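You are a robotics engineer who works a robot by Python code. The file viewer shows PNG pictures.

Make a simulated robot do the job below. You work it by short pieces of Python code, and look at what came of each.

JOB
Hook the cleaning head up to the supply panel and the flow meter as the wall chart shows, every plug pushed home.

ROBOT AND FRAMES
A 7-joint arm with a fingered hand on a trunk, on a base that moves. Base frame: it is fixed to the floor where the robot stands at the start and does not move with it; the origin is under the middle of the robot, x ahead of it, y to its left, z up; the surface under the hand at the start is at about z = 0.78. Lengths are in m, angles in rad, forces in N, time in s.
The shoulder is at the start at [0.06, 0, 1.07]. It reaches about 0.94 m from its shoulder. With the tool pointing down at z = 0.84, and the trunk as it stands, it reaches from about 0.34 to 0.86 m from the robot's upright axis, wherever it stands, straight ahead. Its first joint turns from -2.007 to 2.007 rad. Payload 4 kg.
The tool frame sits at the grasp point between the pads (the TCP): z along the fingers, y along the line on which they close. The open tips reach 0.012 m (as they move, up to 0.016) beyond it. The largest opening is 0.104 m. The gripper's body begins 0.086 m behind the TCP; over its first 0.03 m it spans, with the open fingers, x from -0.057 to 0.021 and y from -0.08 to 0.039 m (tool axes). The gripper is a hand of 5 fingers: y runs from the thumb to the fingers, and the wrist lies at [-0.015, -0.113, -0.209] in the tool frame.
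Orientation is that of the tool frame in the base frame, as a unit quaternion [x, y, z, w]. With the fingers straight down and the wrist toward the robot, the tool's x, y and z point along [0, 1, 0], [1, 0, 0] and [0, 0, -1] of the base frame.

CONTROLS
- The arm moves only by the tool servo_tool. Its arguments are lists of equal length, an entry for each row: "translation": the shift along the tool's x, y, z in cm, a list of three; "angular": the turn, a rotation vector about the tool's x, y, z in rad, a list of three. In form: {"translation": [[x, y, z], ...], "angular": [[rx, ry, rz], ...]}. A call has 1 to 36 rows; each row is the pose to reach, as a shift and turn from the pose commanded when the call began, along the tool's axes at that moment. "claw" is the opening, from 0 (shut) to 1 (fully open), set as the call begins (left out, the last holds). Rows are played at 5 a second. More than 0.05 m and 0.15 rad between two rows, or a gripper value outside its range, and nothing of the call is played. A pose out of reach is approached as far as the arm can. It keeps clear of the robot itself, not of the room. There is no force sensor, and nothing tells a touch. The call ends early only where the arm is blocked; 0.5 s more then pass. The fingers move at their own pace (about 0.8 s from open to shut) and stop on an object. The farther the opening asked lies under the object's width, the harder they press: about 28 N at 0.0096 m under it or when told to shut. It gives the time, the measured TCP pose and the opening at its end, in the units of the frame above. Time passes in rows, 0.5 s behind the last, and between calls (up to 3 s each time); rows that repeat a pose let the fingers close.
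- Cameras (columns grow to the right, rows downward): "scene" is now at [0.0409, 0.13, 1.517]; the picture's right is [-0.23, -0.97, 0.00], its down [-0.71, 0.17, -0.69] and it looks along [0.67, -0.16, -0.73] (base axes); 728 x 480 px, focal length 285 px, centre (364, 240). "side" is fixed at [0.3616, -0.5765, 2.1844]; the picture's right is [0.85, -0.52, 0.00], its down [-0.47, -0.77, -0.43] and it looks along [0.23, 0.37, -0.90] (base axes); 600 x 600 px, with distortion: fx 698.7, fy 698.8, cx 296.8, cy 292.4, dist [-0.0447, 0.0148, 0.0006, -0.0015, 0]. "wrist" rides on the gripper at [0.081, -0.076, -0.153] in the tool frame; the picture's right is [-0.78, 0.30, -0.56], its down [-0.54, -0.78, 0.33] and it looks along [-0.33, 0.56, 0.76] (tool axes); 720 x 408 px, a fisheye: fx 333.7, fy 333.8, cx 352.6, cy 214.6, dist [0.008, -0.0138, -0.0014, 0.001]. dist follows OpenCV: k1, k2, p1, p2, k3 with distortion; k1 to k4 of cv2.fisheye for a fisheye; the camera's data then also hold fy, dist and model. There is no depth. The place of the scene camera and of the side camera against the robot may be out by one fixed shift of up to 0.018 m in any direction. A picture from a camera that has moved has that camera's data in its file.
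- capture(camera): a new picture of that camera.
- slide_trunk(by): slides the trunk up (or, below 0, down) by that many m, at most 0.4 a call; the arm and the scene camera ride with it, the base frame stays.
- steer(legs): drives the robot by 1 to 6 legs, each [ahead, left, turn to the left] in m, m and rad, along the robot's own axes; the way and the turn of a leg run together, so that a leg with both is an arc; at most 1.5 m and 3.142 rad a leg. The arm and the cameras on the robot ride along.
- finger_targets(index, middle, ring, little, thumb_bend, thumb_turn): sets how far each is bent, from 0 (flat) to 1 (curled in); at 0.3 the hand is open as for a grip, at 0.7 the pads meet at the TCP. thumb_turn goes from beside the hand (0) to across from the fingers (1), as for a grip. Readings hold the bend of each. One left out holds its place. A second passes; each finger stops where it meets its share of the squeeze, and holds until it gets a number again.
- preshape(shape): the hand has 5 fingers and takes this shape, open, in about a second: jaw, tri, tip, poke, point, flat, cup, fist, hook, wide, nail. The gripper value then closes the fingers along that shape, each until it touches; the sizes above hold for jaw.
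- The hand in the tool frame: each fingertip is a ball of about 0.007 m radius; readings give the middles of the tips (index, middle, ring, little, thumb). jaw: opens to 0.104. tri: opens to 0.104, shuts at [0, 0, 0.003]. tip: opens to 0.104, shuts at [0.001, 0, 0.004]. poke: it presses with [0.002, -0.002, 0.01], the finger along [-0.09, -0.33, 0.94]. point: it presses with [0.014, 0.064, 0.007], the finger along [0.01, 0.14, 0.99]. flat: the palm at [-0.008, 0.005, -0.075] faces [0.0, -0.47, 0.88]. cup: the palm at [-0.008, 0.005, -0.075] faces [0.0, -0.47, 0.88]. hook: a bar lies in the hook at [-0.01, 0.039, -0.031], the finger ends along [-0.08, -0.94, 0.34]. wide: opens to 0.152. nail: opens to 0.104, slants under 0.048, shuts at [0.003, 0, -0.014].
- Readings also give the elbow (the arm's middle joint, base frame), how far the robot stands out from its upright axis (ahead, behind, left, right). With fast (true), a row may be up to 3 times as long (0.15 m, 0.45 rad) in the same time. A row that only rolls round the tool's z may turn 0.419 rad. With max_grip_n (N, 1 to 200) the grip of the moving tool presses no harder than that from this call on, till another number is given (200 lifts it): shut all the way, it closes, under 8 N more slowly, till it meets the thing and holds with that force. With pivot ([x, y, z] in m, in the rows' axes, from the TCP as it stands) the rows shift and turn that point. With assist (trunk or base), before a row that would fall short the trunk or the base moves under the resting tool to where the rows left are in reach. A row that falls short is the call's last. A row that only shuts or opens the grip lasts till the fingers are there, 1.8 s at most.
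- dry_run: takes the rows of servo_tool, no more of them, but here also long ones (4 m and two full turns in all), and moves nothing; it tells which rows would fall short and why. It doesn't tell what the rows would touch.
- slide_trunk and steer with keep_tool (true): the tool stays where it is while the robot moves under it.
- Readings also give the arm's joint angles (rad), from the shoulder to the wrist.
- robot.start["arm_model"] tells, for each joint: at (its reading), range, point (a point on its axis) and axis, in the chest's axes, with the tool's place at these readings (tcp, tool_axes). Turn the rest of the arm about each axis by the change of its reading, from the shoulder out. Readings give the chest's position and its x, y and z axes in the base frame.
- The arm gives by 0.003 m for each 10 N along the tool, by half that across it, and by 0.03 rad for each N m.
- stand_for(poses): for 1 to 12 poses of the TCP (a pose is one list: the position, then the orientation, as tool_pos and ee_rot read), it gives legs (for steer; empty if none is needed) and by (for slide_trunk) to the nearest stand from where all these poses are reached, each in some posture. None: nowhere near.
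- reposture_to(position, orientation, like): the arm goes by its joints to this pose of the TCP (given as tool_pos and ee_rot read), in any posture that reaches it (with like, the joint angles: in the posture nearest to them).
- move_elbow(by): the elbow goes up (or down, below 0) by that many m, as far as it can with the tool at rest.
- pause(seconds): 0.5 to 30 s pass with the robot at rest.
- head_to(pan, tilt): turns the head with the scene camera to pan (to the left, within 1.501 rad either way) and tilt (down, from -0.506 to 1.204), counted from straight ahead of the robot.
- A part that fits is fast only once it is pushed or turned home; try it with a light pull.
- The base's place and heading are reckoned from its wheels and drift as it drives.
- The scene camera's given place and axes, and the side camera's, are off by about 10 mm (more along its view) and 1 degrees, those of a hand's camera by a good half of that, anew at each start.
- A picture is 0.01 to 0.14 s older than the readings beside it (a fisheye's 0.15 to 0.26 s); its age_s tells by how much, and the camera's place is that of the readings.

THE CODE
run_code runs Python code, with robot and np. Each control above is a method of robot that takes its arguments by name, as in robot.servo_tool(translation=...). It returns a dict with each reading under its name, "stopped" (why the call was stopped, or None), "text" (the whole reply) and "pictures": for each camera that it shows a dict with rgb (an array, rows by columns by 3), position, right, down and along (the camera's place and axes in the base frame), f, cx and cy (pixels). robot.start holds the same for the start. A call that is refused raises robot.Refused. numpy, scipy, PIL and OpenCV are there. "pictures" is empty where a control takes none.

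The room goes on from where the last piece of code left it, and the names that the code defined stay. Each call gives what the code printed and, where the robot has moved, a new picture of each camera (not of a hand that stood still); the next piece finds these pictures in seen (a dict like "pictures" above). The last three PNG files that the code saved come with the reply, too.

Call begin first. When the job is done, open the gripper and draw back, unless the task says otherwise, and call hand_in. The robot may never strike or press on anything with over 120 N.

Request:
begin()

```text
The code runs in /workdir/runs/start0.
clock: 0.0
tool_pos: [0.475, 0.0774, 1.1885]
ee_rot: [0.708, 0.707, 0.0, 0.0]
finger_gap: 0.1037
shape: jaw
bend: [0.3, 0.3, 0.3, 0.3, 0.3, 0.97]
fingertips: [[0.0062, 0.0577, 0.0032], [-0.0111, 0.0587, 0.0038], [-0.0282, 0.0593, 0.0005], [-0.043, 0.0568, -0.0193], [-0.0004, -0.0594, 0.0028]]
joint angles: [-0.15, -0.124, 0.045, 1.751, -0.145, 0.885, 0.253]
elbow: [0.019, -0.0083, 1.4187]
trunk travel left (down, up): [-0.65, 0.34]
robot x, y, heading: [-0.0006, 0.0036, -0.004]
stands out: [0.55, 0.276, 0.276, 0.276]
chest position: [-0.0002, 0.0004, 1.0696]
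chest axes: [[1.0, 0.0, -0.0006], [0.0, 1.0, -0.0007], [0.0006, 0.0007, 1.0]]
head pan, tilt: [-0.236, 0.813]
at 0 s; pictures: scene, wrist, side
```

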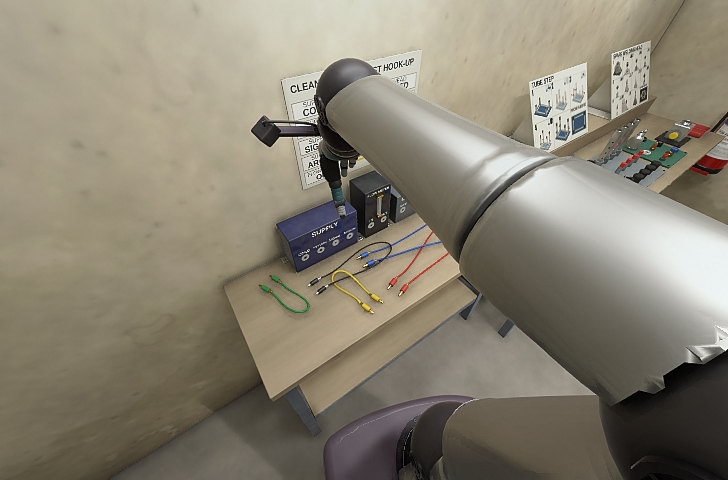

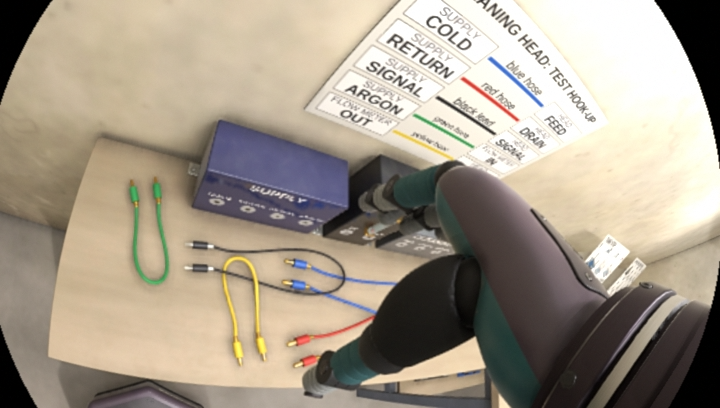

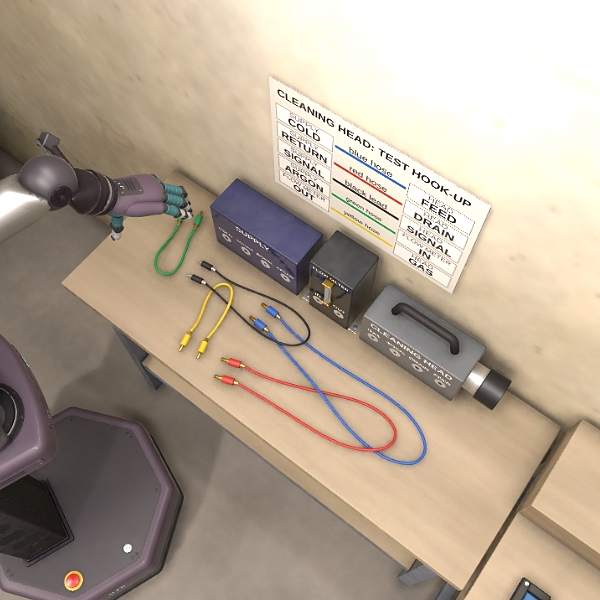

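```python
from PIL import Image
import cv2
S=robot.start
print(S.keys())
for k,v in S['pictures'].items():
    print(k,{a:(b if a!='rgb' else b.shape) for a,b in v.items()})
print(S['arm_model'])
def crop(p,box,s,name):
    im=Image.fromarray(p['rgb']).crop(box)
    im=im.resize((int(im.width*s),int(im.height*s)),Image.BICUBIC); im.save(name)
crop(S['pictures']['side'],(250,60,520,310),4,'a.png')
crop(S['pictures']['side'],(140,170,520,480),3.5,'b.png')
```

```text
dict_keys(['stopped', 'text', 'clock', 'tool_pos', 'ee_rot', 'finger_gap', 'shape', 'bend', 'fingertips', 'joint angles', 'elbow', 'trunk travel left (down, up)', 'robot x, y, heading', 'stands out', 'chest position', 'chest axes', 'head pan, tilt', 'pictures', 'arm_model'])
scene {'position': array([0.0409, 0.13  , 1.517 ]), 'right': array([-2.330e-01, -9.725e-01,  9.000e-04]), 'down': array([-0.7065,  0.1687, -0.6873]), 'along': array([ 0.6682, -0.1607, -0.7264]), 'f': 285.3, 'cx': 364.0, 'cy': 240.0, 'age_s': 0.026, 'rgb': (480, 728, 3)}
wrist {'position': array([0.3973, 0.1578, 1.3401]), 'right': array([ 0.2949, -0.7757,  0.5579]), 'down': array([-0.7781, -0.5339, -0.3309]), 'along': array([ 0.5545, -0.3365, -0.7611]), 'f': 333.7, 'cx': 352.6, 'cy': 214.6, 'fy': 333.8, 'dist': array([ 0.008 , -0.0138, -0.0014,  0.001 ]), 'model': 'fisheye', 'age_s': 0.195, 'rgb': (408, 720, 3)}
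side {'position': array([ 0.3616, -0.5765,  2.1844]), 'right': array([ 0.8525, -0.5228,  0.    ]), 'down': array([-0.4711, -0.7683, -0.4334]), 'along': array([ 0.2266,  0.3694, -0.9012]), 'f': 698.7, 'cx': 296.8, 'cy': 292.4, 'fy': 698.8, 'dist': array([-0.0447,  0.0148,  0.0006, -0.0015,  0.    ]), 'model': 'radial', 'age_s': 0.067, 'rgb': (600, 600, 3)}
{'at': [-0.15045, -0.12444, 0.04503, 1.75039, -0.14539, 0.88471, 0.25237], 'range': [[-1.95477, 1.95477], [-0.31416, 2.70526], [-2.56563, 2.56563], [0.03491, 2.6529], [-2.86234, 2.86234], [-2.00713, 2.00713], [-3.00197, 3.00197]], 'point': [[0.0594, -0.0007, -0.0999], [0.0594, -0.0008, 0.0001], [0.0464, -0.0028, 0.1043], [0.0162, -0.0076, 0.3474], [0.1259, 0.0141, 0.3413], [0.359, 0.0601, 0.3283], [0.4012, 0.0601, 0.2725]], 'axis': [[0.0006, 0.0007, -1.0], [-0.1498, 0.9887, 0.0007], [-0.1234, -0.0194, 0.9922], [-0.1938, 0.981, -0.005], [0.9796, 0.1933, -0.0545], [-0.1994, 0.9685, -0.1495], [0.6022, 0.0007, -0.7984]], 'slides': [False, False, False, False, False, False, False], 'tcp': [0.4726, 0.0753, 0.1192], 'tool_axes': [[0.0, 1.0, 0.0009], [1.0, 0.0, 0.0005], [0.0005, 0.0009, -1.0]]}
at 0 s; pictures: a.png, b.png
```

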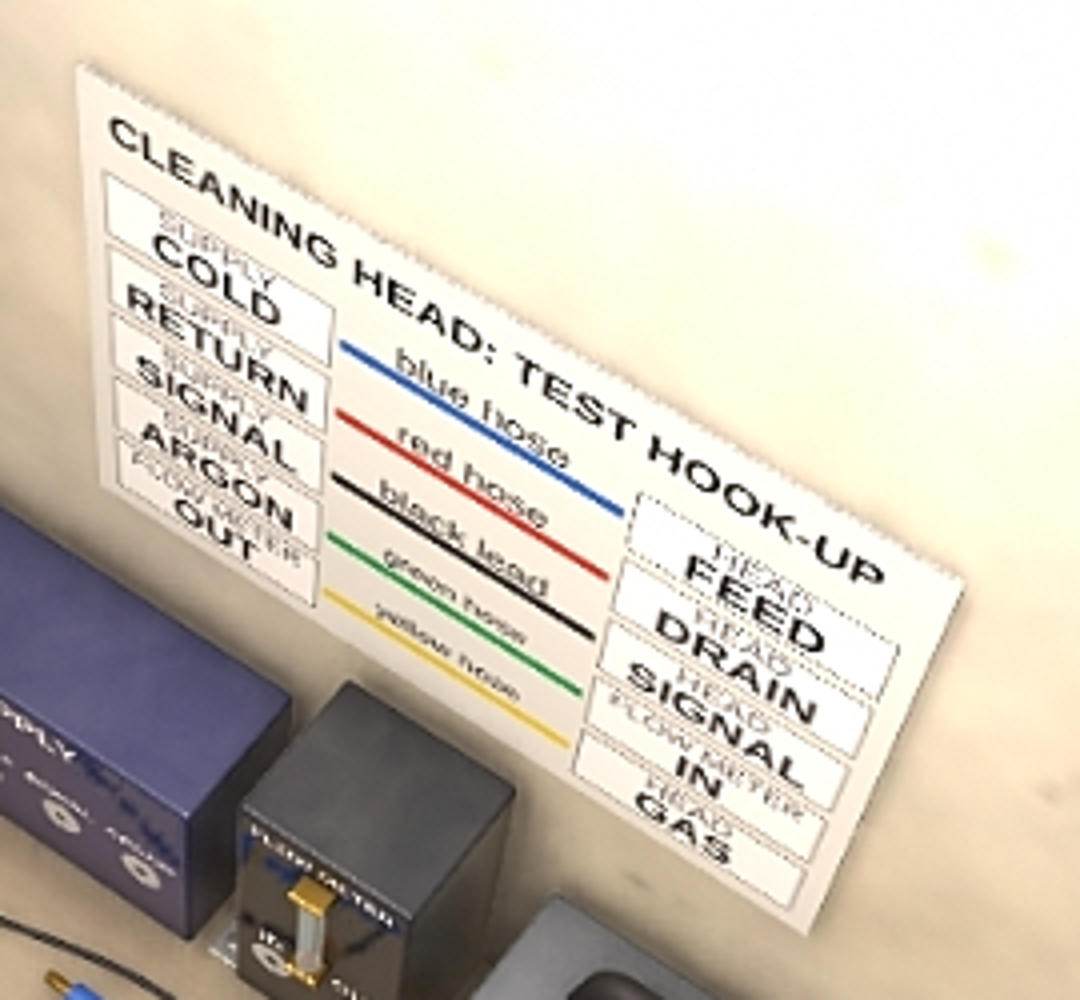

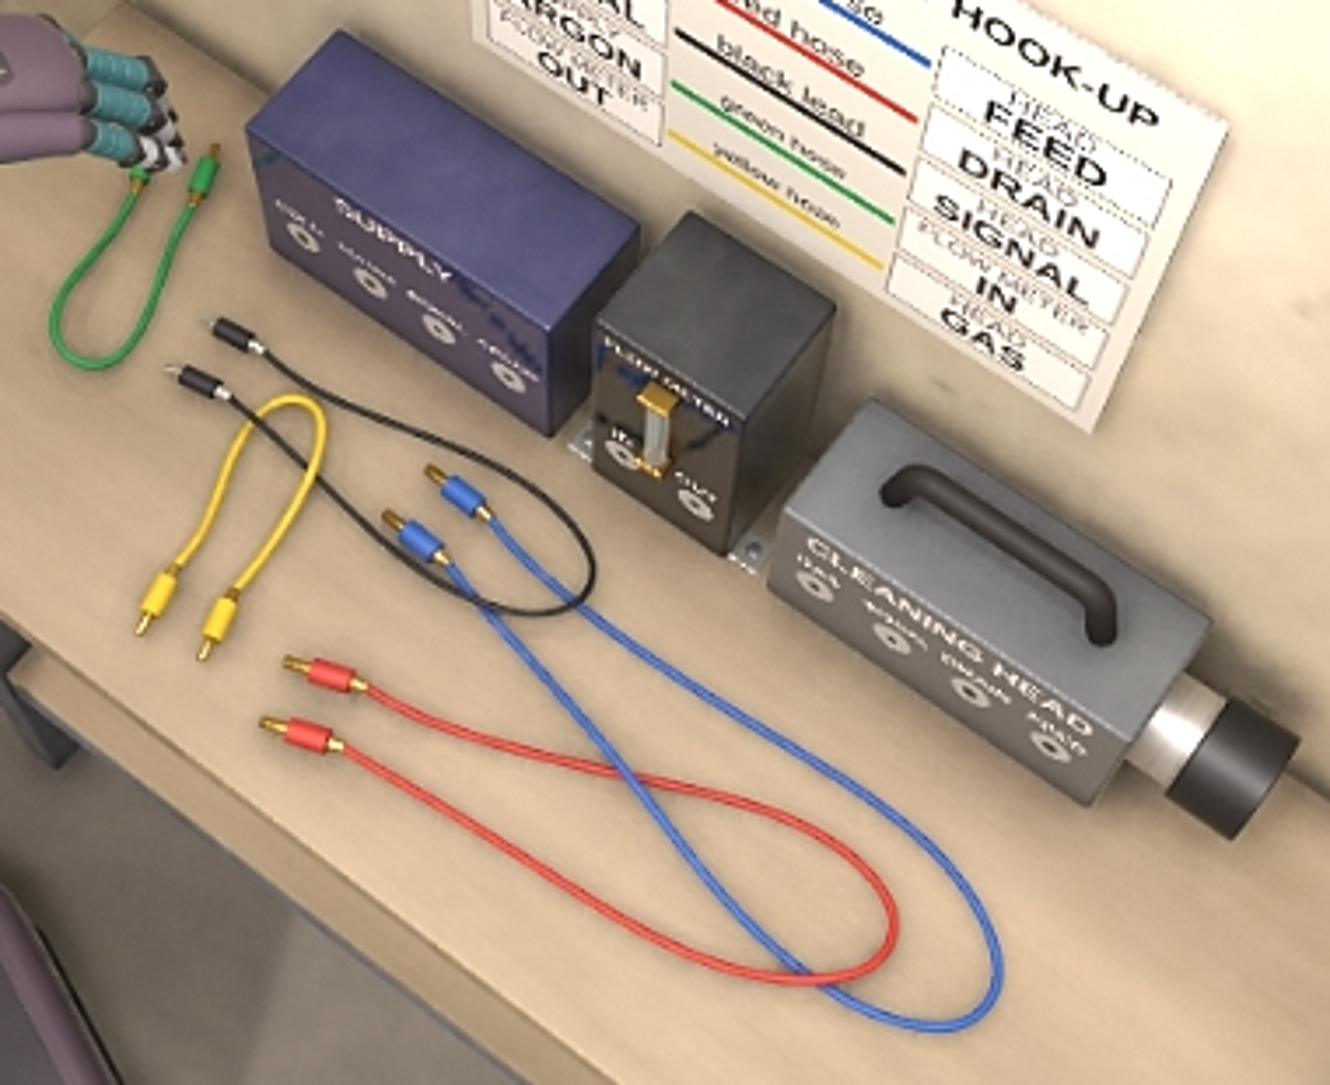

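```python
from scipy.spatial.transform import Rotation as Rot
from scipy.optimize import least_squares
np.set_printoptions(precision=4,suppress=True,linewidth=150)
def camR(p): return np.array([p['right'],p['down'],p['along']],float).T
def ray(p,u,v):
    fx=p['f'];fy=p.get('fy',fx)
    K=np.array([[fx,0,p['cx']],[0,fy,p['cy']],[0,0,1.]])
    m=p.get('model')
    pt=np.array([[[u,v]]],float)
    if m=='fisheye':
        x=(u-p['cx'])/fx;y=(v-p['cy'])/fy;td=np.hypot(x,y);t=td;k=p['dist']
        for i in range(20):
            t=td/(1+k[0]*t**2+k[1]*t**4+k[2]*t**6+k[3]*t**8)
        d=np.array([x/td*np.sin(t),y/td*np.sin(t),np.cos(t)]) if td>1e-9 else np.array([0,0,1.])
    elif m=='radial':
        q=cv2.undistortPoints(pt,K,np.array(p['dist'],float))[0,0]; d=np.array([q[0],q[1],1])
    else: d=np.array([(u-p['cx'])/fx,(v-p['cy'])/fy,1])
    d=camR(p)@d
    return np.array(p['position'],float),d/np.linalg.norm(d)
def proj(p,X):
    X=np.atleast_2d(X).astype(float)
    c=(X-np.array(p['position']))@camR(p)
    fx=p['f'];fy=p.get('fy',fx);m=p.get('model')
    if m=='fisheye':
        r=np.hypot(c[:,0],c[:,1])+1e-12;t=np.arctan2(r,c[:,2]);k=p['dist']
        td=t*(1+k[0]*t**2+k[1]*t**4+k[2]*t**6+k[3]*t**8)
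        x=c[:,0]/r*td;y=c[:,1]/r*td
    else:
        x=c[:,0]/c[:,2];y=c[:,1]/c[:,2]
        if m=='radial':
            k1,k2,p1,p2,k3=p['dist'];r2=x*x+y*y;s=1+k1*r2+k2*r2**2+k3*r2**3
            x,y=x*s+2*p1*x*y+p2*(r2+2*x*x),y*s+p1*(r2+2*y*y)+2*p2*x*y
    return np.stack([p['cx']+fx*x,p['cy']+fy*y],1)
def onz(p,u,v,z):
    o,d=ray(p,u,v);return o+d*(z-o[2])/d[2]
def tri(obs):
    A=np.zeros((3,3));b=np.zeros(3);rs=[ray(*o) for o in obs]
    for o,d in rs:
        M=np.eye(3)-np.outer(d,d);A+=M;b+=M@o
    X=np.linalg.solve(A,b)
    return X,np.array([np.linalg.norm(np.cross(X-o,d)) for o,d in rs])
sd=S['pictures']['side'];sc=S['pictures']['scene'];wr=S['pictures']['wrist']
def b2s(x,y): return (140+(x+.5)/3.5-.5,170+(y+.5)/3.5-.5)
for n,(x,y) in dict(g1=(203,178),k1=(233,333),k2=(198,381),y1=(160,594),y2=(220,620),b1=(462,494),b2=(421,541),r1=(332,672),r2=(310,735),supBR=(550,437),flBL=(595,470),flBR=(725,555),hdBL=(768,585),hdBR=(1088,805)).items():
    print(n,onz(sd,*b2s(x,y),0.788 if len(n)==2 else .78))
for u,v in [(62,285),(175,168),(465,592),(560,425)]: print(onz(sd,u,v,.78))
crop(sc,(220,160,480,340),5,'a.png')
crop(wr,(100,100,460,400),3.5,'b.png')
```

```text
g1 [0.6128 0.2758 0.788 ]
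k1 [0.5743 0.1621 0.788 ]
k2 [0.5387 0.1431 0.788 ]
y1 [0.45   0.0256 0.788 ]
y2 [ 0.4734 -0.0087  0.788 ]
b1 [ 0.6424 -0.0134  0.788 ]
b2 [ 0.6045 -0.0276  0.788 ]
r1 [ 0.5152 -0.0738  0.788 ]
r2 [ 0.4844 -0.1018  0.788 ]
supBR [ 0.712  -0.0052  0.78  ]
flBL [ 0.7242 -0.0398  0.78  ]
flBR [ 0.7623 -0.1315  0.78  ]
hdBL [ 0.774  -0.1623  0.78  ]
hdBR [ 0.8584 -0.3797  0.78  ]
[0.2742 0.2912 0.78  ]
[0.6374 0.4426 0.78  ]
[ 0.6586 -0.6935  0.78  ]
[ 1.0189 -0.5427  0.78  ]
at 0 s; pictures: a.png, b.png
```

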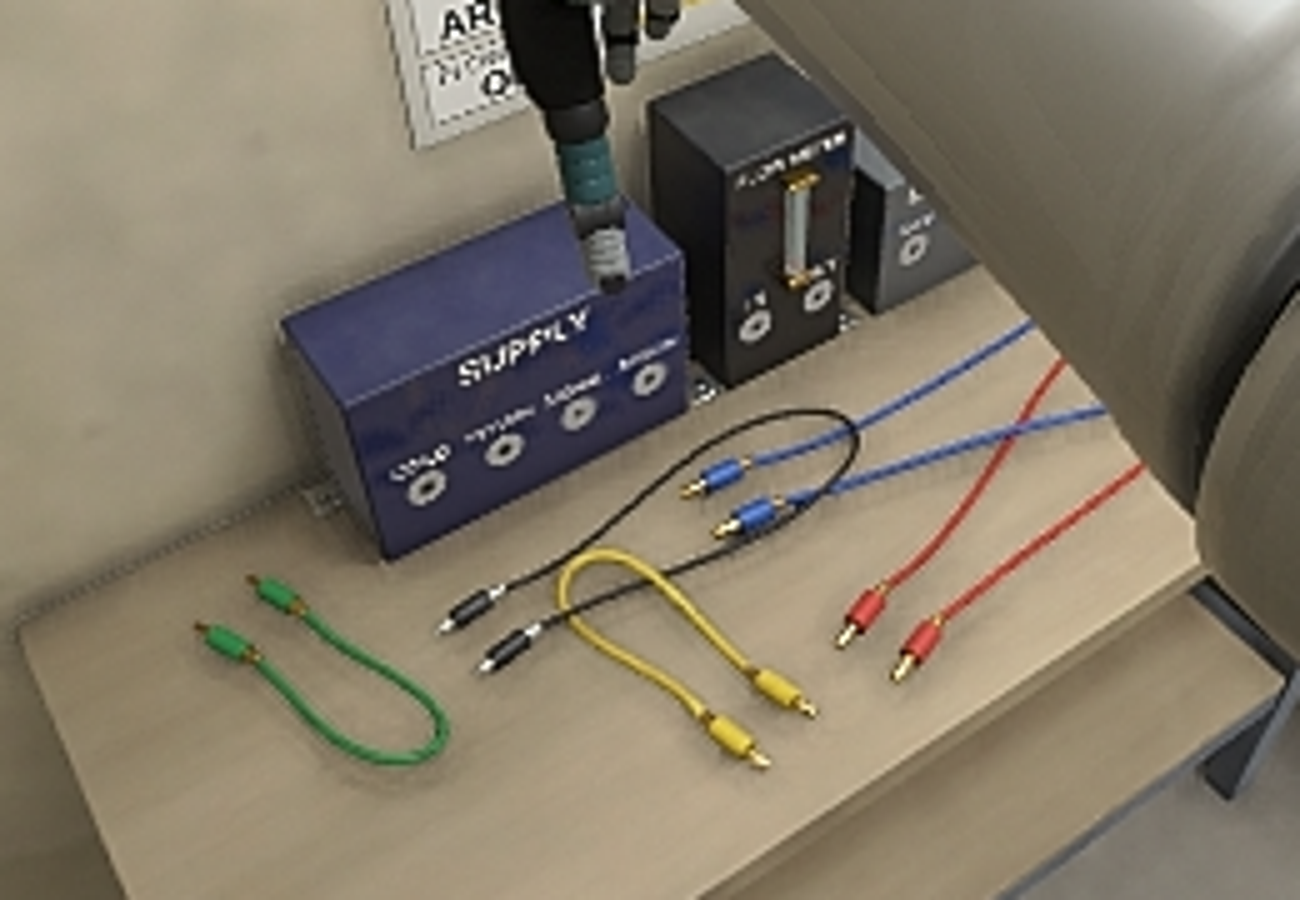

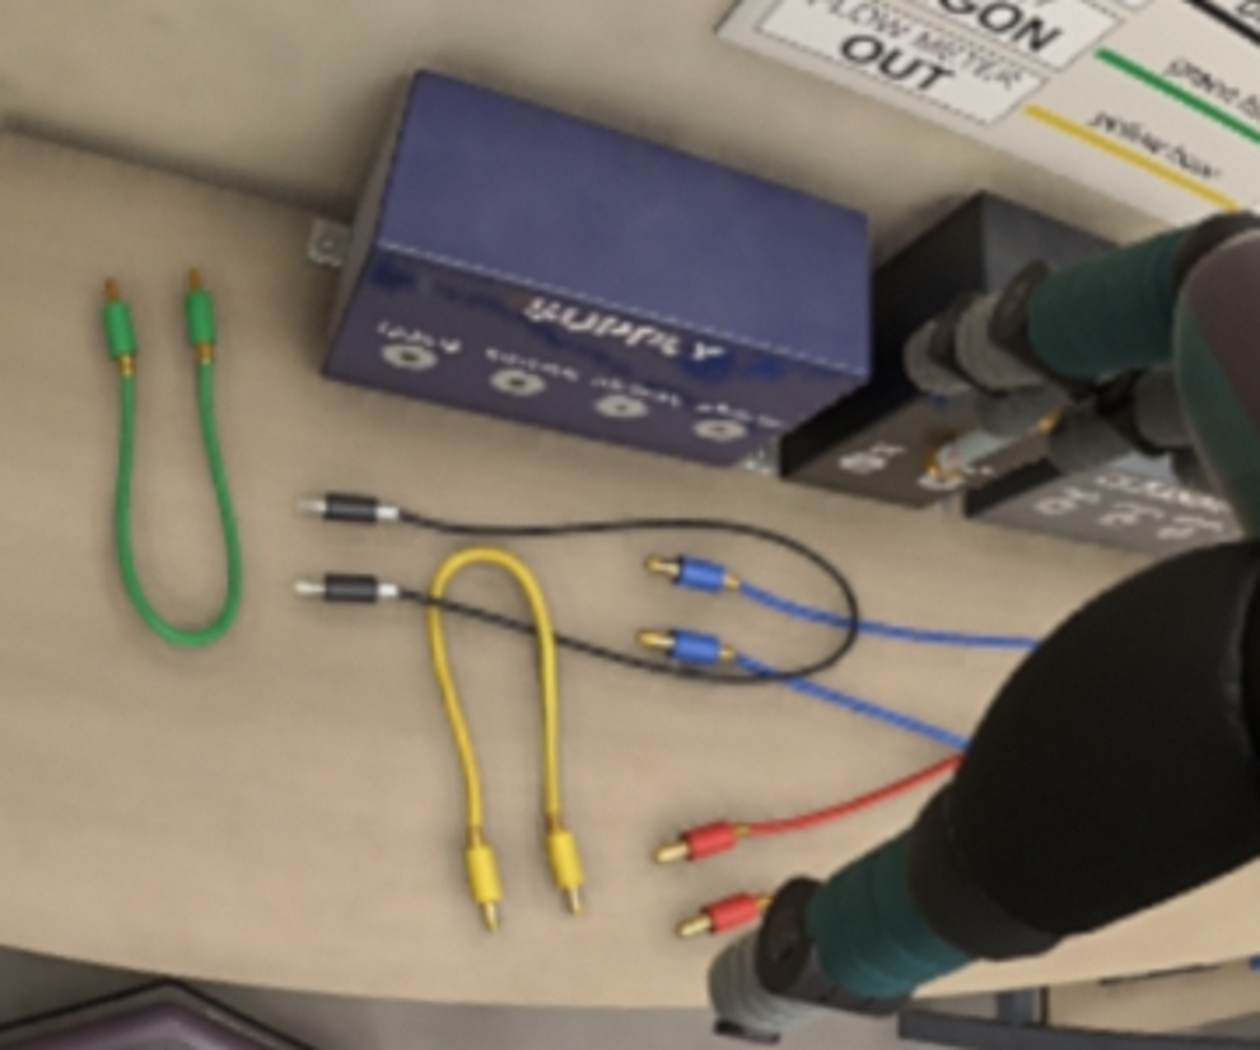

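```python
r=robot.steer(legs=[[0,0,0.372],[0,-0.26,0]])
print(r['text'])
```

```text
clock: 3.1
tool_pos: [0.5081, 0.0009, 1.1893]
ee_rot: [0.565, 0.825, -0.001, 0.001]
finger_gap: 0.1037
shape: jaw
bend: [0.3, 0.3, 0.3, 0.3, 0.3, 0.97]
fingertips: [[0.0062, 0.0577, 0.0032], [-0.0111, 0.0587, 0.0038], [-0.0282, 0.0593, 0.0005], [-0.043, 0.0568, -0.0193], [-0.0004, -0.0594, 0.0028]]
joint angles: [-0.15, -0.124, 0.045, 1.749, -0.145, 0.885, 0.251]
elbow: [0.112, -0.2449, 1.4162]
trunk travel left (down, up): [-0.65, 0.34]
robot x, y, heading: [0.0957, -0.2388, 0.372]
stands out: [0.55, 0.276, 0.276, 0.276]
chest position: [0.0951, -0.2418, 1.0695]
chest axes: [[0.9324, 0.3614, -0.0006], [-0.3614, 0.9324, -0.0016], [0.0, 0.0017, 1.0]]
head pan, tilt: [-0.236, 0.813]
at 3 s; pictures: scene, wrist, side
```

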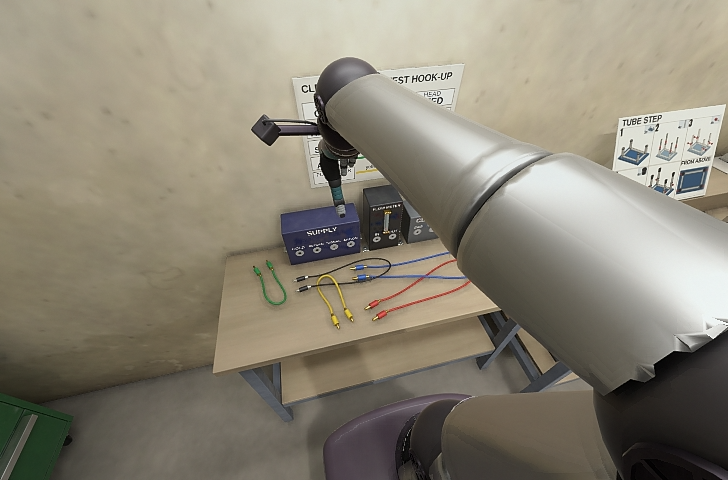

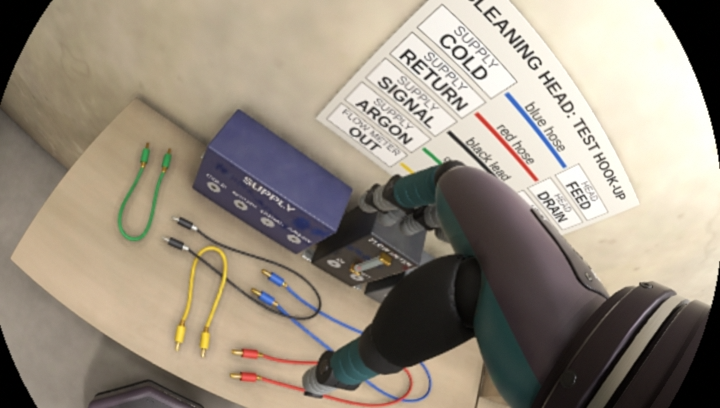

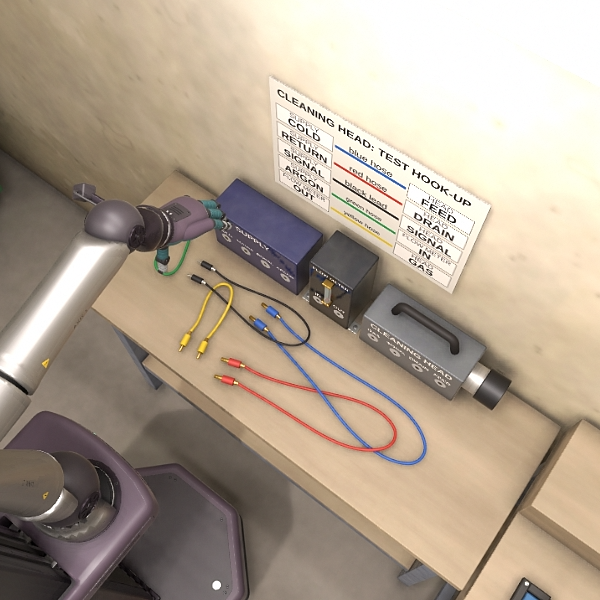

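```python
ANG=0.372
RW=Rot.from_euler('z',ANG).as_matrix()   # work -> base
last=r
def upd(r):
    global last
    last=r; return r
def pose(r=None):
    r=r or last
    return RW.T@np.array(r['tool_pos']), RW.T@Rot.from_quat(r['ee_rot']).as_matrix()
def W(p):
    q=dict(p)
    for k in ('position','right','down','along'): q[k]=RW.T@np.array(p[k],float)
    return q
def ori(yaw,tilt,roll=0):
    # plug axis (yaw deg, in W) ; fingers lean toward it by tilt ; roll about plug axis
    B=np.array([[1,0,0],[0,-1,0],[0,0,-1.]]).T
    return Rot.from_euler('z',yaw,degrees=True).as_matrix()@Rot.from_euler('x',roll,degrees=True).as_matrix()@Rot.from_euler('y',-tilt,degrees=True).as_matrix()@B
print(ori(0,30))
def rows_to(p0,R0,way,dp=0.03,da=0.12):
    T=[];A=[];pc,Rc=p0,R0
    for p,R in way:
        p=np.array(p,float);rv=Rot.from_matrix(Rc.T@R).as_rotvec()
        n=int(max(1,np.ceil(np.linalg.norm(p-pc)/dp-1e-6),np.ceil(np.linalg.norm(rv)/da)))
        for i in range(1,n+1):
            pi=pc+(p-pc)*i/n;Ri=Rc@Rot.from_rotvec(rv*i/n).as_matrix()
            T.append((R0.T@(pi-p0)*100).tolist());A.append(Rot.from_matrix(R0.T@Ri).as_rotvec().tolist())
        pc,Rc=p,R
    return T,A
res={}
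for sh in ['tri','tip','nail']:
    r=robot.preshape(shape=sh);print(sh,r['bend'],r['fingertips'])
    for c in [0.3,0.15]:
        r=upd(robot.servo_tool(translation=[[0,0,0]]*4,angular=[[0,0,0]]*4,claw=c))
        print(c,r['finger_gap'],r['bend'],r['fingertips'])
    res[sh]=r['pictures']
ims=[res[s]['wrist']['rgb'] for s in res]
Image.fromarray(np.vstack(ims)).save('a.png')
ims=[cv2.resize(res[s]['scene']['rgb'][90:250,240:400],None,fx=3,fy=3,interpolation=cv2.INTER_CUBIC) for s in res]
Image.fromarray(np.hstack(ims)).save('b.png')
print(r['text'])
```

```text
[[ 0.866  0.     0.5  ]
 [ 0.    -1.     0.   ]
 [ 0.5    0.    -0.866]]
tri [0.31, 0.3, 0.92, 0.92, 0.3, 0.97] [[0.0087, 0.0578, 0.0035], [-0.0089, 0.0589, 0.0042], [-0.0253, -0.0075, -0.0496], [-0.0373, -0.0087, -0.0556], [-0.0004, -0.0594, 0.0028]]
0.3 0.0318 [0.58, 0.58, 0.95, 0.96, 0.57, 1.0] [[0.0096, 0.0218, 0.0035], [-0.0095, 0.0236, 0.0044], [-0.0246, -0.008, -0.0558], [-0.036, -0.0075, -0.0616], [-0.0001, -0.0232, 0.0014]]
0.15 0.0158 [0.63, 0.64, 0.95, 0.96, 0.64, 1.0] [[0.0093, 0.0149, 0.0039], [-0.0092, 0.0154, 0.0031], [-0.025, -0.0069, -0.0558], [-0.0371, -0.0081, -0.062], [-0.0003, -0.0161, 0.0029]]
tip [0.32, 0.91, 0.95, 0.96, 0.3, 0.98] [[0.0003, 0.0569, 0.0031], [-0.0092, -0.0034, -0.0438], [-0.025, -0.0069, -0.0558], [-0.0371, -0.0081, -0.062], [-0.0002, -0.0575, 0.0022]]
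0.3 0.0322 [0.58, 0.93, 0.95, 0.96, 0.58, 1.0] [[0.0001, 0.022, 0.0037], [-0.009, -0.0045, -0.0473], [-0.025, -0.0069, -0.0558], [-0.0364, -0.0081, -0.062], [0.0004, -0.0242, 0.003]]
0.15 0.0161 [0.64, 0.93, 0.95, 0.96, 0.64, 1.0] [[0.0006, 0.014, 0.004], [-0.009, -0.0045, -0.0473], [-0.0249, -0.0076, -0.0557], [-0.0369, -0.0075, -0.0615], [-0.0002, -0.0157, 0.0027]]
nail [0.32, 0.93, 0.95, 0.96, 0.32, 0.97] [[0.0003, 0.056, 0.0033], [-0.009, -0.0045, -0.0473], [-0.0249, -0.0076, -0.0557], [-0.0369, -0.0075, -0.0615], [-0.0005, -0.0587, 0.0023]]
0.3 0.0309 [0.7, 0.93, 0.95, 0.96, 0.5, 1.0] [[0.0014, 0.0232, -0.0139], [-0.009, -0.0045, -0.0473], [-0.0249, -0.0069, -0.0546], [-0.0352, -0.008, -0.0623], [0.0013, -0.0225, -0.0145]]
0.15 0.0147 [0.73, 0.93, 0.95, 0.96, 0.5, 1.0] [[0.0028, 0.0155, -0.0134], [-0.009, -0.0045, -0.0473], [-0.0249, -0.0069, -0.0546], [-0.0373, -0.0077, -0.0622], [0.0027, -0.0166, -0.0144]]
Traceback (most recent call last):
  File "code4", line 37, in <module>
    ims=[res[s]['wrist']['rgb'] for s in res]
         ~~~~~~^^^^^^^^^
KeyError: 'wrist'
at 18 s; pictures: scene, wrist, side
```

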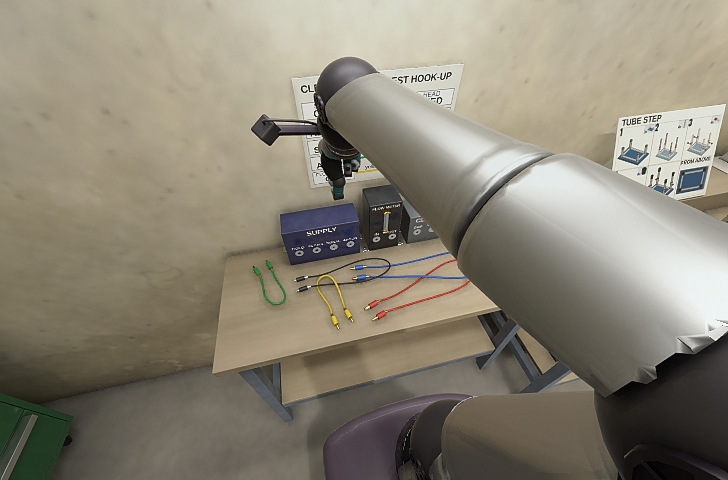

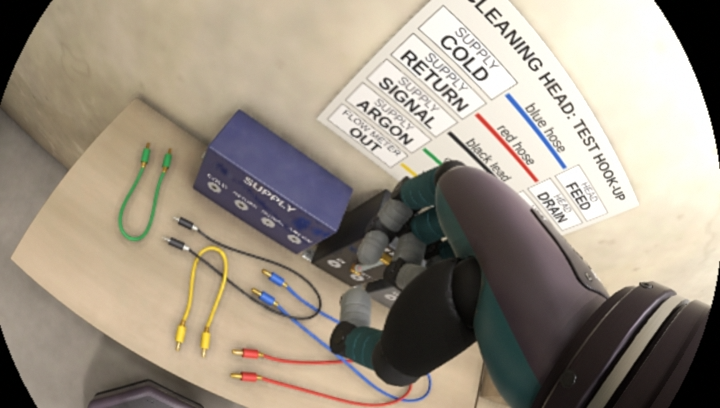

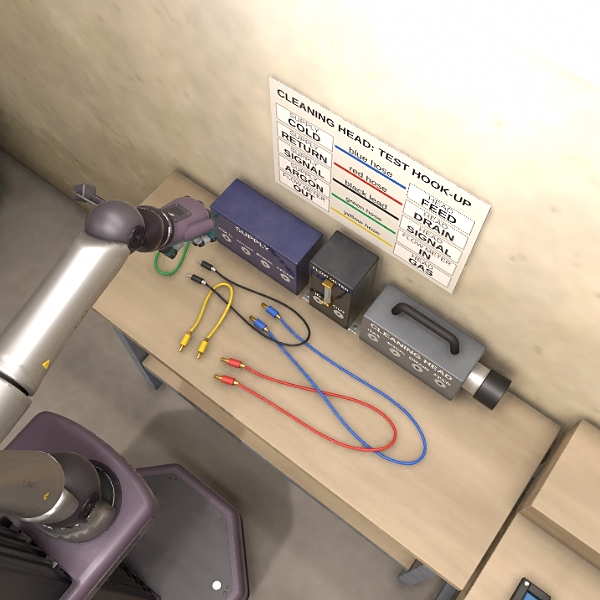

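```python
print(r['pictures'].keys())
r=robot.preshape(shape='tri')
def cap(c='wrist'):
    r=robot.capture(camera=c); p=W(r['pictures'][c]); 
    if 'tool_pos' in r: p['tp'],p['tR']=pose(r); p['q']=r.get('joint angles')
    return p
c=robot.capture(camera='wrist');print(c['text'],c.keys())
sdW=W(sd);scW=W(sc)
def a2sc(x,y): return (220+(x+.5)/5-.5,160+(y+.5)/5-.5)
for n,a,b in [('COLD',(303,237),(427,487)),('RETURN',(370,283),(504,449)),('SIG',(439,329),(578,413)),('ARGON',(508,377),(650,379)),('IN',(622,455),(755,325)),('OUT',(695,504),(818,294)),('GAS',(815,585),(912,250)),('supTL',(246,128),(347,405)),('supTR',(548,330),(681,250)),('supBR',(550,437),(689,410)),('flTL',(594,318),(725,172)),('flTR',(742,420),(853,120)),('supTBL',(340,30),(281,323))]:
    print(n,tri([(sdW,*b2s(*a)),(scW,*a2sc(*b))]))
for n,(x,y) in dict(g1=(203,178),k1=(233,333),k2=(198,381),y1=(160,594),y2=(220,620),b1=(462,494),b2=(421,541),r1=(332,672),r2=(310,735)).items():
    print(n,onz(sdW,*b2s(x,y),0.788))
AM=S['arm_model'];q0=np.array(AM['at']);PT=np.array(AM['point']);AX=np.array(AM['axis']);AX/=np.linalg.norm(AX,axis=1)[:,None];RNG=np.array(AM['range'])
def fk(q,chest=None):
    p=np.array(AM['tcp']);R=np.array(AM['tool_axes']).T;pts=PT.copy()
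    for i in range(6,-1,-1):
        Q=Rot.from_rotvec(AX[i]*(q[i]-q0[i])).as_matrix()
        p=PT[i]+Q@(p-PT[i]);R=Q@R
        pts[i+1:]=PT[i]+(pts[i+1:]-PT[i])@Q.T
    cp=RW.T@np.array(last['chest position']) if chest is None else chest;cR=RW.T@np.array(last['chest axes']).T
    return cp+cR@p,cR@R,cp+pts@cR.T
def ik(p,R,qi=None,chest=None):
    qi=np.array(last['joint angles'] if qi is None else qi)
    def f(q):
        a,b,_=fk(q,chest);return np.r_[(a-p)*10,Rot.from_matrix(b.T@R).as_rotvec()*2,(q-qi)*0.003,(q[2])*0.01]
    s=least_squares(f,np.clip(qi,RNG[:,0]+.01,RNG[:,1]-.01),bounds=(RNG[:,0],RNG[:,1]))
    return s.x,np.linalg.norm(s.fun[:6])
print(fk(last['joint angles'])[:2],pose())
for l in (-0.07,-0.35,-0.63):
    for t in (30,45):
        q,e=ik(np.array([0.64,l,0.83]),ori(0,t));print(l,t,q,round(e,4),fk(q)[2][3])
for nm,p,y in [('g',(.67,.04,.79),-10),('k',(.57,-.06,.79),100),('y',(.43,-.15,.79),180),('r',(.43,-.27,.79),80)]:
    q,e=ik(np.array(p),ori(y,30));print(nm,q,round(e,4),fk(q)[2][3])
```

```text
dict_keys([])
taken dict_keys(['stopped', 'text', 'taken', 'pictures'])
COLD (array([ 0.6577, -0.0695,  0.8369]), array([0.0005, 0.0005]))
RETURN (array([ 0.6578, -0.1242,  0.8367]), array([0.0009, 0.0009]))
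SIG (array([ 0.6584, -0.1791,  0.8363]), array([0.0008, 0.0008]))
ARGON (array([ 0.6575, -0.2341,  0.8367]), array([0.0007, 0.0007]))
IN (array([ 0.6579, -0.3216,  0.8378]), array([0.0018, 0.0018]))
OUT (array([ 0.658 , -0.3763,  0.8383]), array([0.0017, 0.0017]))
GAS (array([ 0.6592, -0.4635,  0.8357]), array([0.0015, 0.0015]))
supTL (array([ 0.6582, -0.0353,  0.9314]), array([0.0004, 0.0004]))
supTR (array([ 0.6595, -0.2639,  0.9322]), array([0.002, 0.002]))
supBR (array([ 0.6593, -0.2653,  0.7863]), array([0.0003, 0.0003]))
flTL (array([ 0.6595, -0.296 ,  0.98  ]), array([0.0006, 0.0006]))
flTR (array([ 0.6602, -0.3973,  0.9763]), array([0.0015, 0.0015]))
supTBL (array([ 0.7504, -0.0326,  0.9251]), array([0.0002, 0.0002]))
g1 [0.6711 0.0342 0.788 ]
k1 [ 0.5939 -0.0578  0.788 ]
k2 [ 0.5539 -0.0625  0.788 ]
y1 [ 0.4285 -0.1397  0.788 ]
y2 [ 0.4378 -0.1802  0.788 ]
b1 [ 0.5936 -0.246   0.788 ]
b2 [ 0.5531 -0.2454  0.788 ]
r1 [ 0.4532 -0.2561  0.788 ]
r2 [ 0.4143 -0.2709  0.788 ]
(array([ 0.4721, -0.1874,  1.1892]), array([[ 0.0036,  0.9999,  0.0009],
       [ 0.9999, -0.0036, -0.001 ],
       [-0.0009,  0.0009, -1.    ]])) (array([ 0.4725, -0.1839,  1.1883]), array([[ 0.0022,  1.    , -0.0005],
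       [ 1.    , -0.0022, -0.0028],
       [-0.0028, -0.0005, -1.    ]]))
-0.07 30 [-0.6521  1.0459 -0.1109  1.2922 -0.87    1.0238  2.8986] 0.0 [ 0.3001 -0.0788  1.2448]
-0.07 45 [-0.589   1.0565  0.059   1.4176  1.841  -1.07    0.2454] 0.0 [ 0.3127 -0.0933  1.2416]
-0.35 30 [-0.18    0.8825 -0.1643  1.674  -1.3281  0.5861  3.002 ] 0.0001 [ 0.3249 -0.2143  1.2918]
-0.35 45 [-0.0948  0.909  -0.0402  1.7984  1.2186 -0.7221  0.5449] 0.0 [ 0.3338 -0.2366  1.2845]
-0.63 30 [ 0.1281  1.0876 -0.5896  1.411   0.1674  0.062   1.3342] 0.0001 [ 0.3661 -0.3024  1.2321]
-0.63 45 [ 0.5039  1.0085 -0.0506  1.5346  0.5589 -0.4005  0.7053] 0.0 [ 0.3178 -0.4057  1.256 ]
g [-0.7195  1.4982 -0.0728  0.4579 -0.6946  1.491   2.7953] 0.0 [ 0.322  -0.0326  1.0948]
k [-0.0544  0.9257  0.1305  1.7893 -1.0012 -0.4298  1.1832] 0.0 [ 0.3382 -0.2475  1.2799]
y [ 0.0965  1.0144  0.1343  1.5499  0.5881  1.1571 -1.7943] 0.0 [ 0.3546 -0.2914  1.2543]
r [ 0.2485  0.8084 -0.1622  2.3141  2.2798  0.875  -2.2446] 0.0 [ 0.304  -0.3249  1.3112]
at 19 s; pictures: scene, wrist, side
```

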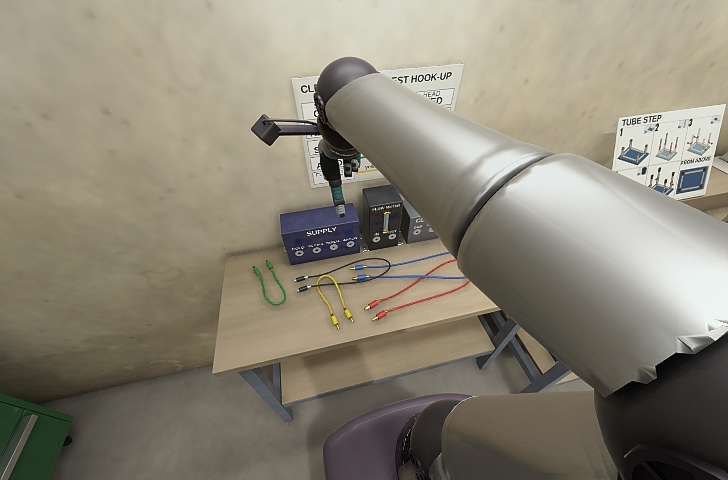

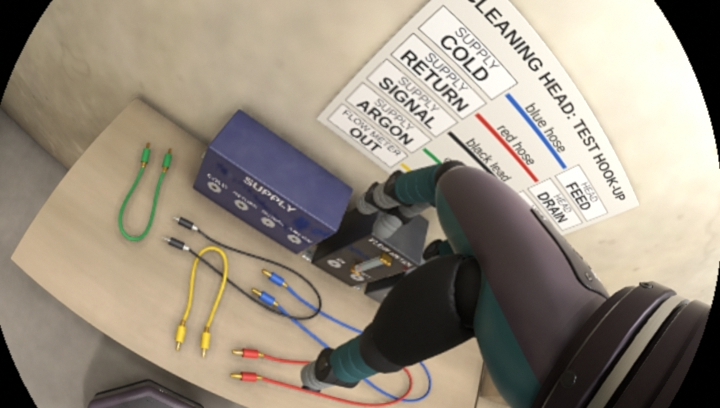

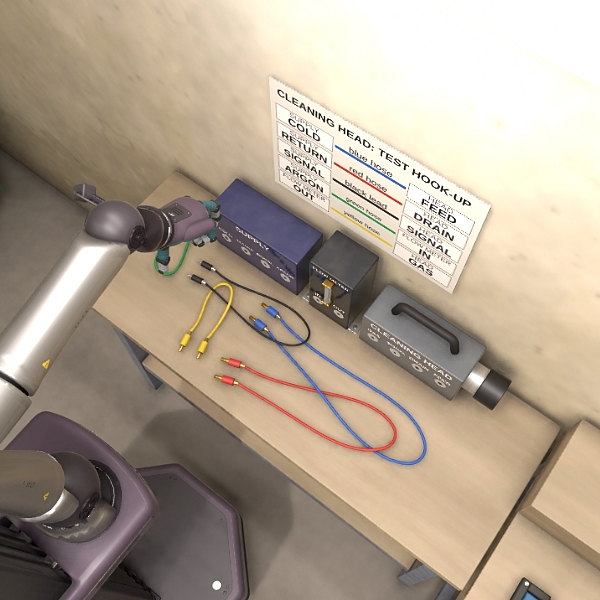

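```python
ch0=RW.T@np.array(last['chest position'])
def sim(way,qi,chest,n=10,show=True):
    q=np.array(qi);out=[]
    p,y,t=way[0];q,e=ik(np.array(p),ori(y,t),q,chest);out.append((q,e))
    for (pa,ya,ta),(pb,yb,tb) in zip(way,way[1:]):
        for i in range(1,n+1):
            s=i/n;q,e=ik(np.array(pa)*(1-s)+np.array(pb)*s,ori(ya+(yb-ya)*s,ta+(tb-ta)*s),q,chest);out.append((q,e))
    Q=np.array([o[0] for o in out])
    print('  start',Q[0].round(2),'end',Q[-1].round(2),'min|q6|',np.abs(Q[:,5]).min().round(2),'maxstep',np.abs(np.diff(Q,axis=0)).max().round(2),'err',max(o[1] for o in out).round(3))
    return Q
for dz in (-0.15,0.0,0.15,0.25):
  for t in (35,):
    print('dz',dz,'tilt',t)
    ch=ch0+[0,0,dz]
    qi=[-0.1,1.0,0,1.6,1.0,-0.8,0.6]
    for sock,pk,y in [(-0.07,(.59,-.245,.79),90),(-0.63,(.55,-.245,.79),90),(-0.124,(.45,-.256,.79),80),(-0.57,(.41,-.27,.79),80),(-0.18,(.59,-.06,.79),95),(-0.23,(.67,.03,.79),-10),(-0.38,(.43,-.15,.79),170)]:
        sim([((.64,sock,.835),0,t),(pk,y,t)],qi,ch)
```

```text
dz -0.15 tilt 35
  start [-0.54  0.76  0.09  1.34  2.14 -1.23 -0.3 ] end [ 0.26  0.59 -0.01  1.8  -1.75 -0.66  1.94] min|q6| 0.14 maxstep 1.13 err 0.0
  start [ 0.2   0.74 -0.47  1.46 -0.24  0.22  1.56] end [ 0.3   0.52  0.    1.94 -1.69 -0.66  1.84] min|q6| 0.04 maxstep 0.49 err 0.0
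  start [-0.46  0.69  0.08  1.46  2.1  -1.14 -0.3 ] end [ 0.38  0.29 -0.01  2.32 -1.41 -0.62  1.58] min|q6| 0.27 maxstep 0.73 err 0.0
  start [ 0.45  0.63  0.07  1.57  1.89 -0.43 -0.74] end [ 0.5   0.23  0.    2.41 -1.48 -0.68  1.54] min|q6| 0.14 maxstep 0.76 err 0.0
  start [-0.36  0.63  0.07  1.57  2.06 -1.04 -0.31] end [-0.13  0.59  0.01  1.8  -1.54 -0.44  1.98] min|q6| 0.11 maxstep 1.05 err 0.0
  start [-0.27  0.59  0.07  1.64  2.01 -0.96 -0.33] end [-0.71  1.17  0.    0.69  2.31 -1.55 -0.34] min|q6| 0.96 maxstep 0.16 err 0.0
  start [ 0.04  0.54  0.05  1.72  1.89 -0.7  -0.43] end [ 0.05  0.69  0.01  1.62  0.72  1.41 -1.57] min|q6| 0.0 maxstep 1.77 err 0.0
dz 0.0 tilt 35
  start [-0.54  1.03  0.09  1.34  2.01 -1.09 -0.04] end [ 0.26  0.96 -0.01  1.75 -1.34 -0.67  1.43] min|q6| 0.51 maxstep 0.42 err 0.0
  start [ 0.48  0.98 -0.05  1.46  1.22 -0.3  -0.04] end [ 0.3   0.92  0.    1.88 -1.26 -0.7   1.29] min|q6| 0.3 maxstep 0.45 err 0.0
  start [-0.46  0.98  0.08  1.47  1.93 -1.01 -0.  ] end [ 0.38  0.84 -0.01  2.25 -0.89 -0.83  0.91] min|q6| 0.65 maxstep 0.34 err 0.0
  start [ 0.38  0.93 -0.03  1.57  1.21 -0.39  0.05] end [ 0.5   0.84  0.    2.34 -0.95 -0.88  0.82] min|q6| 0.39 maxstep 0.41 err 0.0
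  start [-0.36  0.93  0.07  1.57  1.85 -0.92  0.03] end [-0.13  0.96  0.02  1.75 -0.97 -0.53  1.33] min|q6| 0.48 maxstep 0.33 err 0.0
  start [-0.28  0.9   0.05  1.64  1.76 -0.85  0.06] end [-0.71  1.44  0.    0.61  2.3  -1.42 -0.2 ] min|q6| 0.85 maxstep 0.19 err 0.0
  start [ 0.02  0.87  0.01  1.73  1.47 -0.65  0.1 ] end [ 0.05  1.03  0.    1.57 -2.36 -1.2   1.37] min|q6| 0.52 maxstep 0.6 err 0.0
dz 0.15 tilt 35
  start [-0.55  1.38  0.09  1.16  1.9  -1.03  0.13] end [ 0.26  1.37 -0.01  1.51 -1.14 -0.73  1.18] min|q6| 0.69 maxstep 0.36 err 0.0
  start [ 0.49  1.34 -0.03  1.28  0.82 -0.4   0.39] end [ 0.3   1.34  0.    1.64 -1.07 -0.77  1.04] min|q6| 0.4 maxstep 0.36 err 0.0
  start [-0.46  1.34  0.08  1.29  1.8  -0.95  0.2 ] end [ 0.36  1.35 -0.02  1.98 -0.76 -1.    0.71] min|q6| 0.76 maxstep 0.32 err 0.0
  start [ 0.39  1.3  -0.03  1.39  0.87 -0.49  0.43] end [ 0.49  1.37 -0.    2.05 -0.82 -1.04  0.6 ] min|q6| 0.49 maxstep 0.33 err 0.0
  start [-0.37  1.3   0.06  1.39  1.68 -0.88  0.27] end [-0.14  1.37  0.01  1.51 -0.78 -0.65  1.1 ] min|q6| 0.65 maxstep 0.27 err 0.0
  start [-0.28  1.28  0.05  1.46  1.57 -0.83  0.32] end [-0.71  1.94  0.    0.03  2.31 -1.45 -0.26] min|q6| 0.83 maxstep 0.34 err 0.065
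  start [ 0.01  1.26  0.    1.55  1.22 -0.69  0.44] end [ 0.04  1.41 -0.01  1.33 -2.31 -1.1   1.25] min|q6| 0.69 maxstep 0.53 err 0.0
dz 0.25 tilt 35
  start [-0.55  1.66  0.1   0.89  1.87 -1.01  0.14] end [ 0.25  1.65 -0.02  1.25 -1.11 -0.74  1.16] min|q6| 0.71 maxstep 0.35 err 0.0
  start [ 0.5   1.61 -0.03  1.04  0.78 -0.42  0.43] end [ 0.29  1.63 -0.    1.38 -1.05 -0.79  1.01] min|q6| 0.42 maxstep 0.36 err 0.0
  start [-0.46  1.61  0.08  1.04  1.76 -0.94  0.23] end [ 0.34  1.64 -0.03  1.71 -0.73 -1.03  0.71] min|q6| 0.76 maxstep 0.31 err 0.0
  start [ 0.39  1.57 -0.03  1.16  0.83 -0.52  0.49] end [ 0.49  1.66 -0.01  1.77 -0.81 -1.05  0.59] min|q6| 0.52 maxstep 0.33 err 0.0
  start [-0.37  1.57  0.06  1.16  1.63 -0.88  0.32] end [-0.14  1.65 -0.    1.25 -0.76 -0.67  1.09] min|q6| 0.67 maxstep 0.26 err 0.0
  start [-0.28  1.55  0.05  1.23  1.52 -0.83  0.38] end [-0.69  2.07 -0.02  0.03  2.31 -1.24 -0.17] min|q6| 0.83 maxstep 0.29 err 0.358
  start [ 0.01  1.53  0.    1.32  1.16 -0.71  0.51] end [ 0.04  1.7  -0.01  1.05 -2.3  -1.1   1.24] min|q6| 0.71 maxstep 0.52 err 0.0
at 19 s; pictures: none, as the robot has not moved
```

```python
def toB(p,R): return (RW@np.array(p)).tolist(), Rot.from_matrix(RW@R).as_quat().tolist()
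cmd=None
def sync():
    global cmd
    cmd=pose()
def go(way,claw=None,dp=0.03,da=0.12,hold=0,quiet=False,**kw):
    global cmd
    if isinstance(way,tuple): way=[way]
    way=[(np.array(p,float),cmd[1] if R is None else R) for p,R in way]
    T,A=rows_to(cmd[0],cmd[1],way,dp,da)
    P=[(cmd[0]+cmd[1]@np.array(t)/100,cmd[1]@Rot.from_rotvec(a).as_matrix()) for t,a in zip(T,A)]
    P+= [P[-1]]*hold
    while P:
        ch,P=P[:36],P[36:]
        T=[(cmd[1].T@(p-cmd[0])*100).tolist() for p,R in ch];A=[Rot.from_matrix(cmd[1].T@R).as_rotvec().tolist() for p,R in ch]
        a=dict(translation=T,angular=A,**kw)
        if claw is not None: a['claw']=claw
        r=upd(robot.servo_tool(**a))
        cmd=ch[-1]
        if r['stopped']:
            print('STOPPED',r['text']);sync();return r
    p,R=pose()
    if not quiet: print('at',p,'err mm',((p-cmd[0])*1000).round(1),'deg',np.degrees(Rot.from_matrix(R@cmd[1].T).as_rotvec()).round(2),'gap',r['finger_gap'],'q',r['joint angles'])
    return r
def cap(c='wrist'):
    r=robot.capture(camera=c); p=W(r['pictures'][c]); p['tp'],p['tR']=pose(); p['cmd']=cmd; p['q']=last['joint angles']; return p
r=upd(robot.preshape(shape='tip'))
r=upd(robot.slide_trunk(by=0.05))
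tp,tR=np.array([0.53,-0.2,1.0]),ori(0,45)
q,e=ik(tp,tR,[-0.3,1,0,1.6,1.6,-0.8,0.2]);print(q,e)
a,b=toB(tp,tR)
r=upd(robot.reposture_to(position=a,orientation=b,like=q.tolist()));print(r['text']);sync();print(cmd)
```

```text
[-0.5028  0.491   0.0122  2.0648  1.7484 -0.9566  0.3108] 2.9601337023299857e-06
clock: 25.1
tool_pos: [0.5671, 0.0064, 1.0003]
ee_rot: [0.909, 0.17, 0.374, -0.071]
finger_gap: 0.0986
shape: tip
bend: [0.3, 0.93, 0.95, 0.96, 0.34, 0.97]
fingertips: [[-0.0001, 0.0581, 0.0027], [-0.0087, -0.0045, -0.0468], [-0.0249, -0.0069, -0.0546], [-0.0373, -0.0077, -0.0622], [-0.0005, -0.0589, 0.0017]]
joint angles: [-0.463, 0.485, 0.054, 2.068, 1.74, -0.97, 0.309]
elbow: [0.2601, -0.1001, 1.4297]
trunk travel left (down, up): [-0.7, 0.29]
robot x, y, heading: [0.0958, -0.2392, 0.372]
stands out: [0.545, 0.276, 0.276, 0.276]
chest position: [0.0945, -0.2429, 1.1192]
chest axes: [[0.9324, 0.3613, -0.0012], [-0.3613, 0.9324, -0.0012], [0.0007, 0.0015, 1.0]]
head pan, tilt: [-0.236, 0.813]
(array([ 0.5306, -0.2002,  1.0003]), array([[ 0.7102, -0.0014,  0.704 ],
       [-0.0024, -1.    ,  0.0003],
       [ 0.704 , -0.0019, -0.7102]]))
at 25 s; pictures: scene, wrist, side
```

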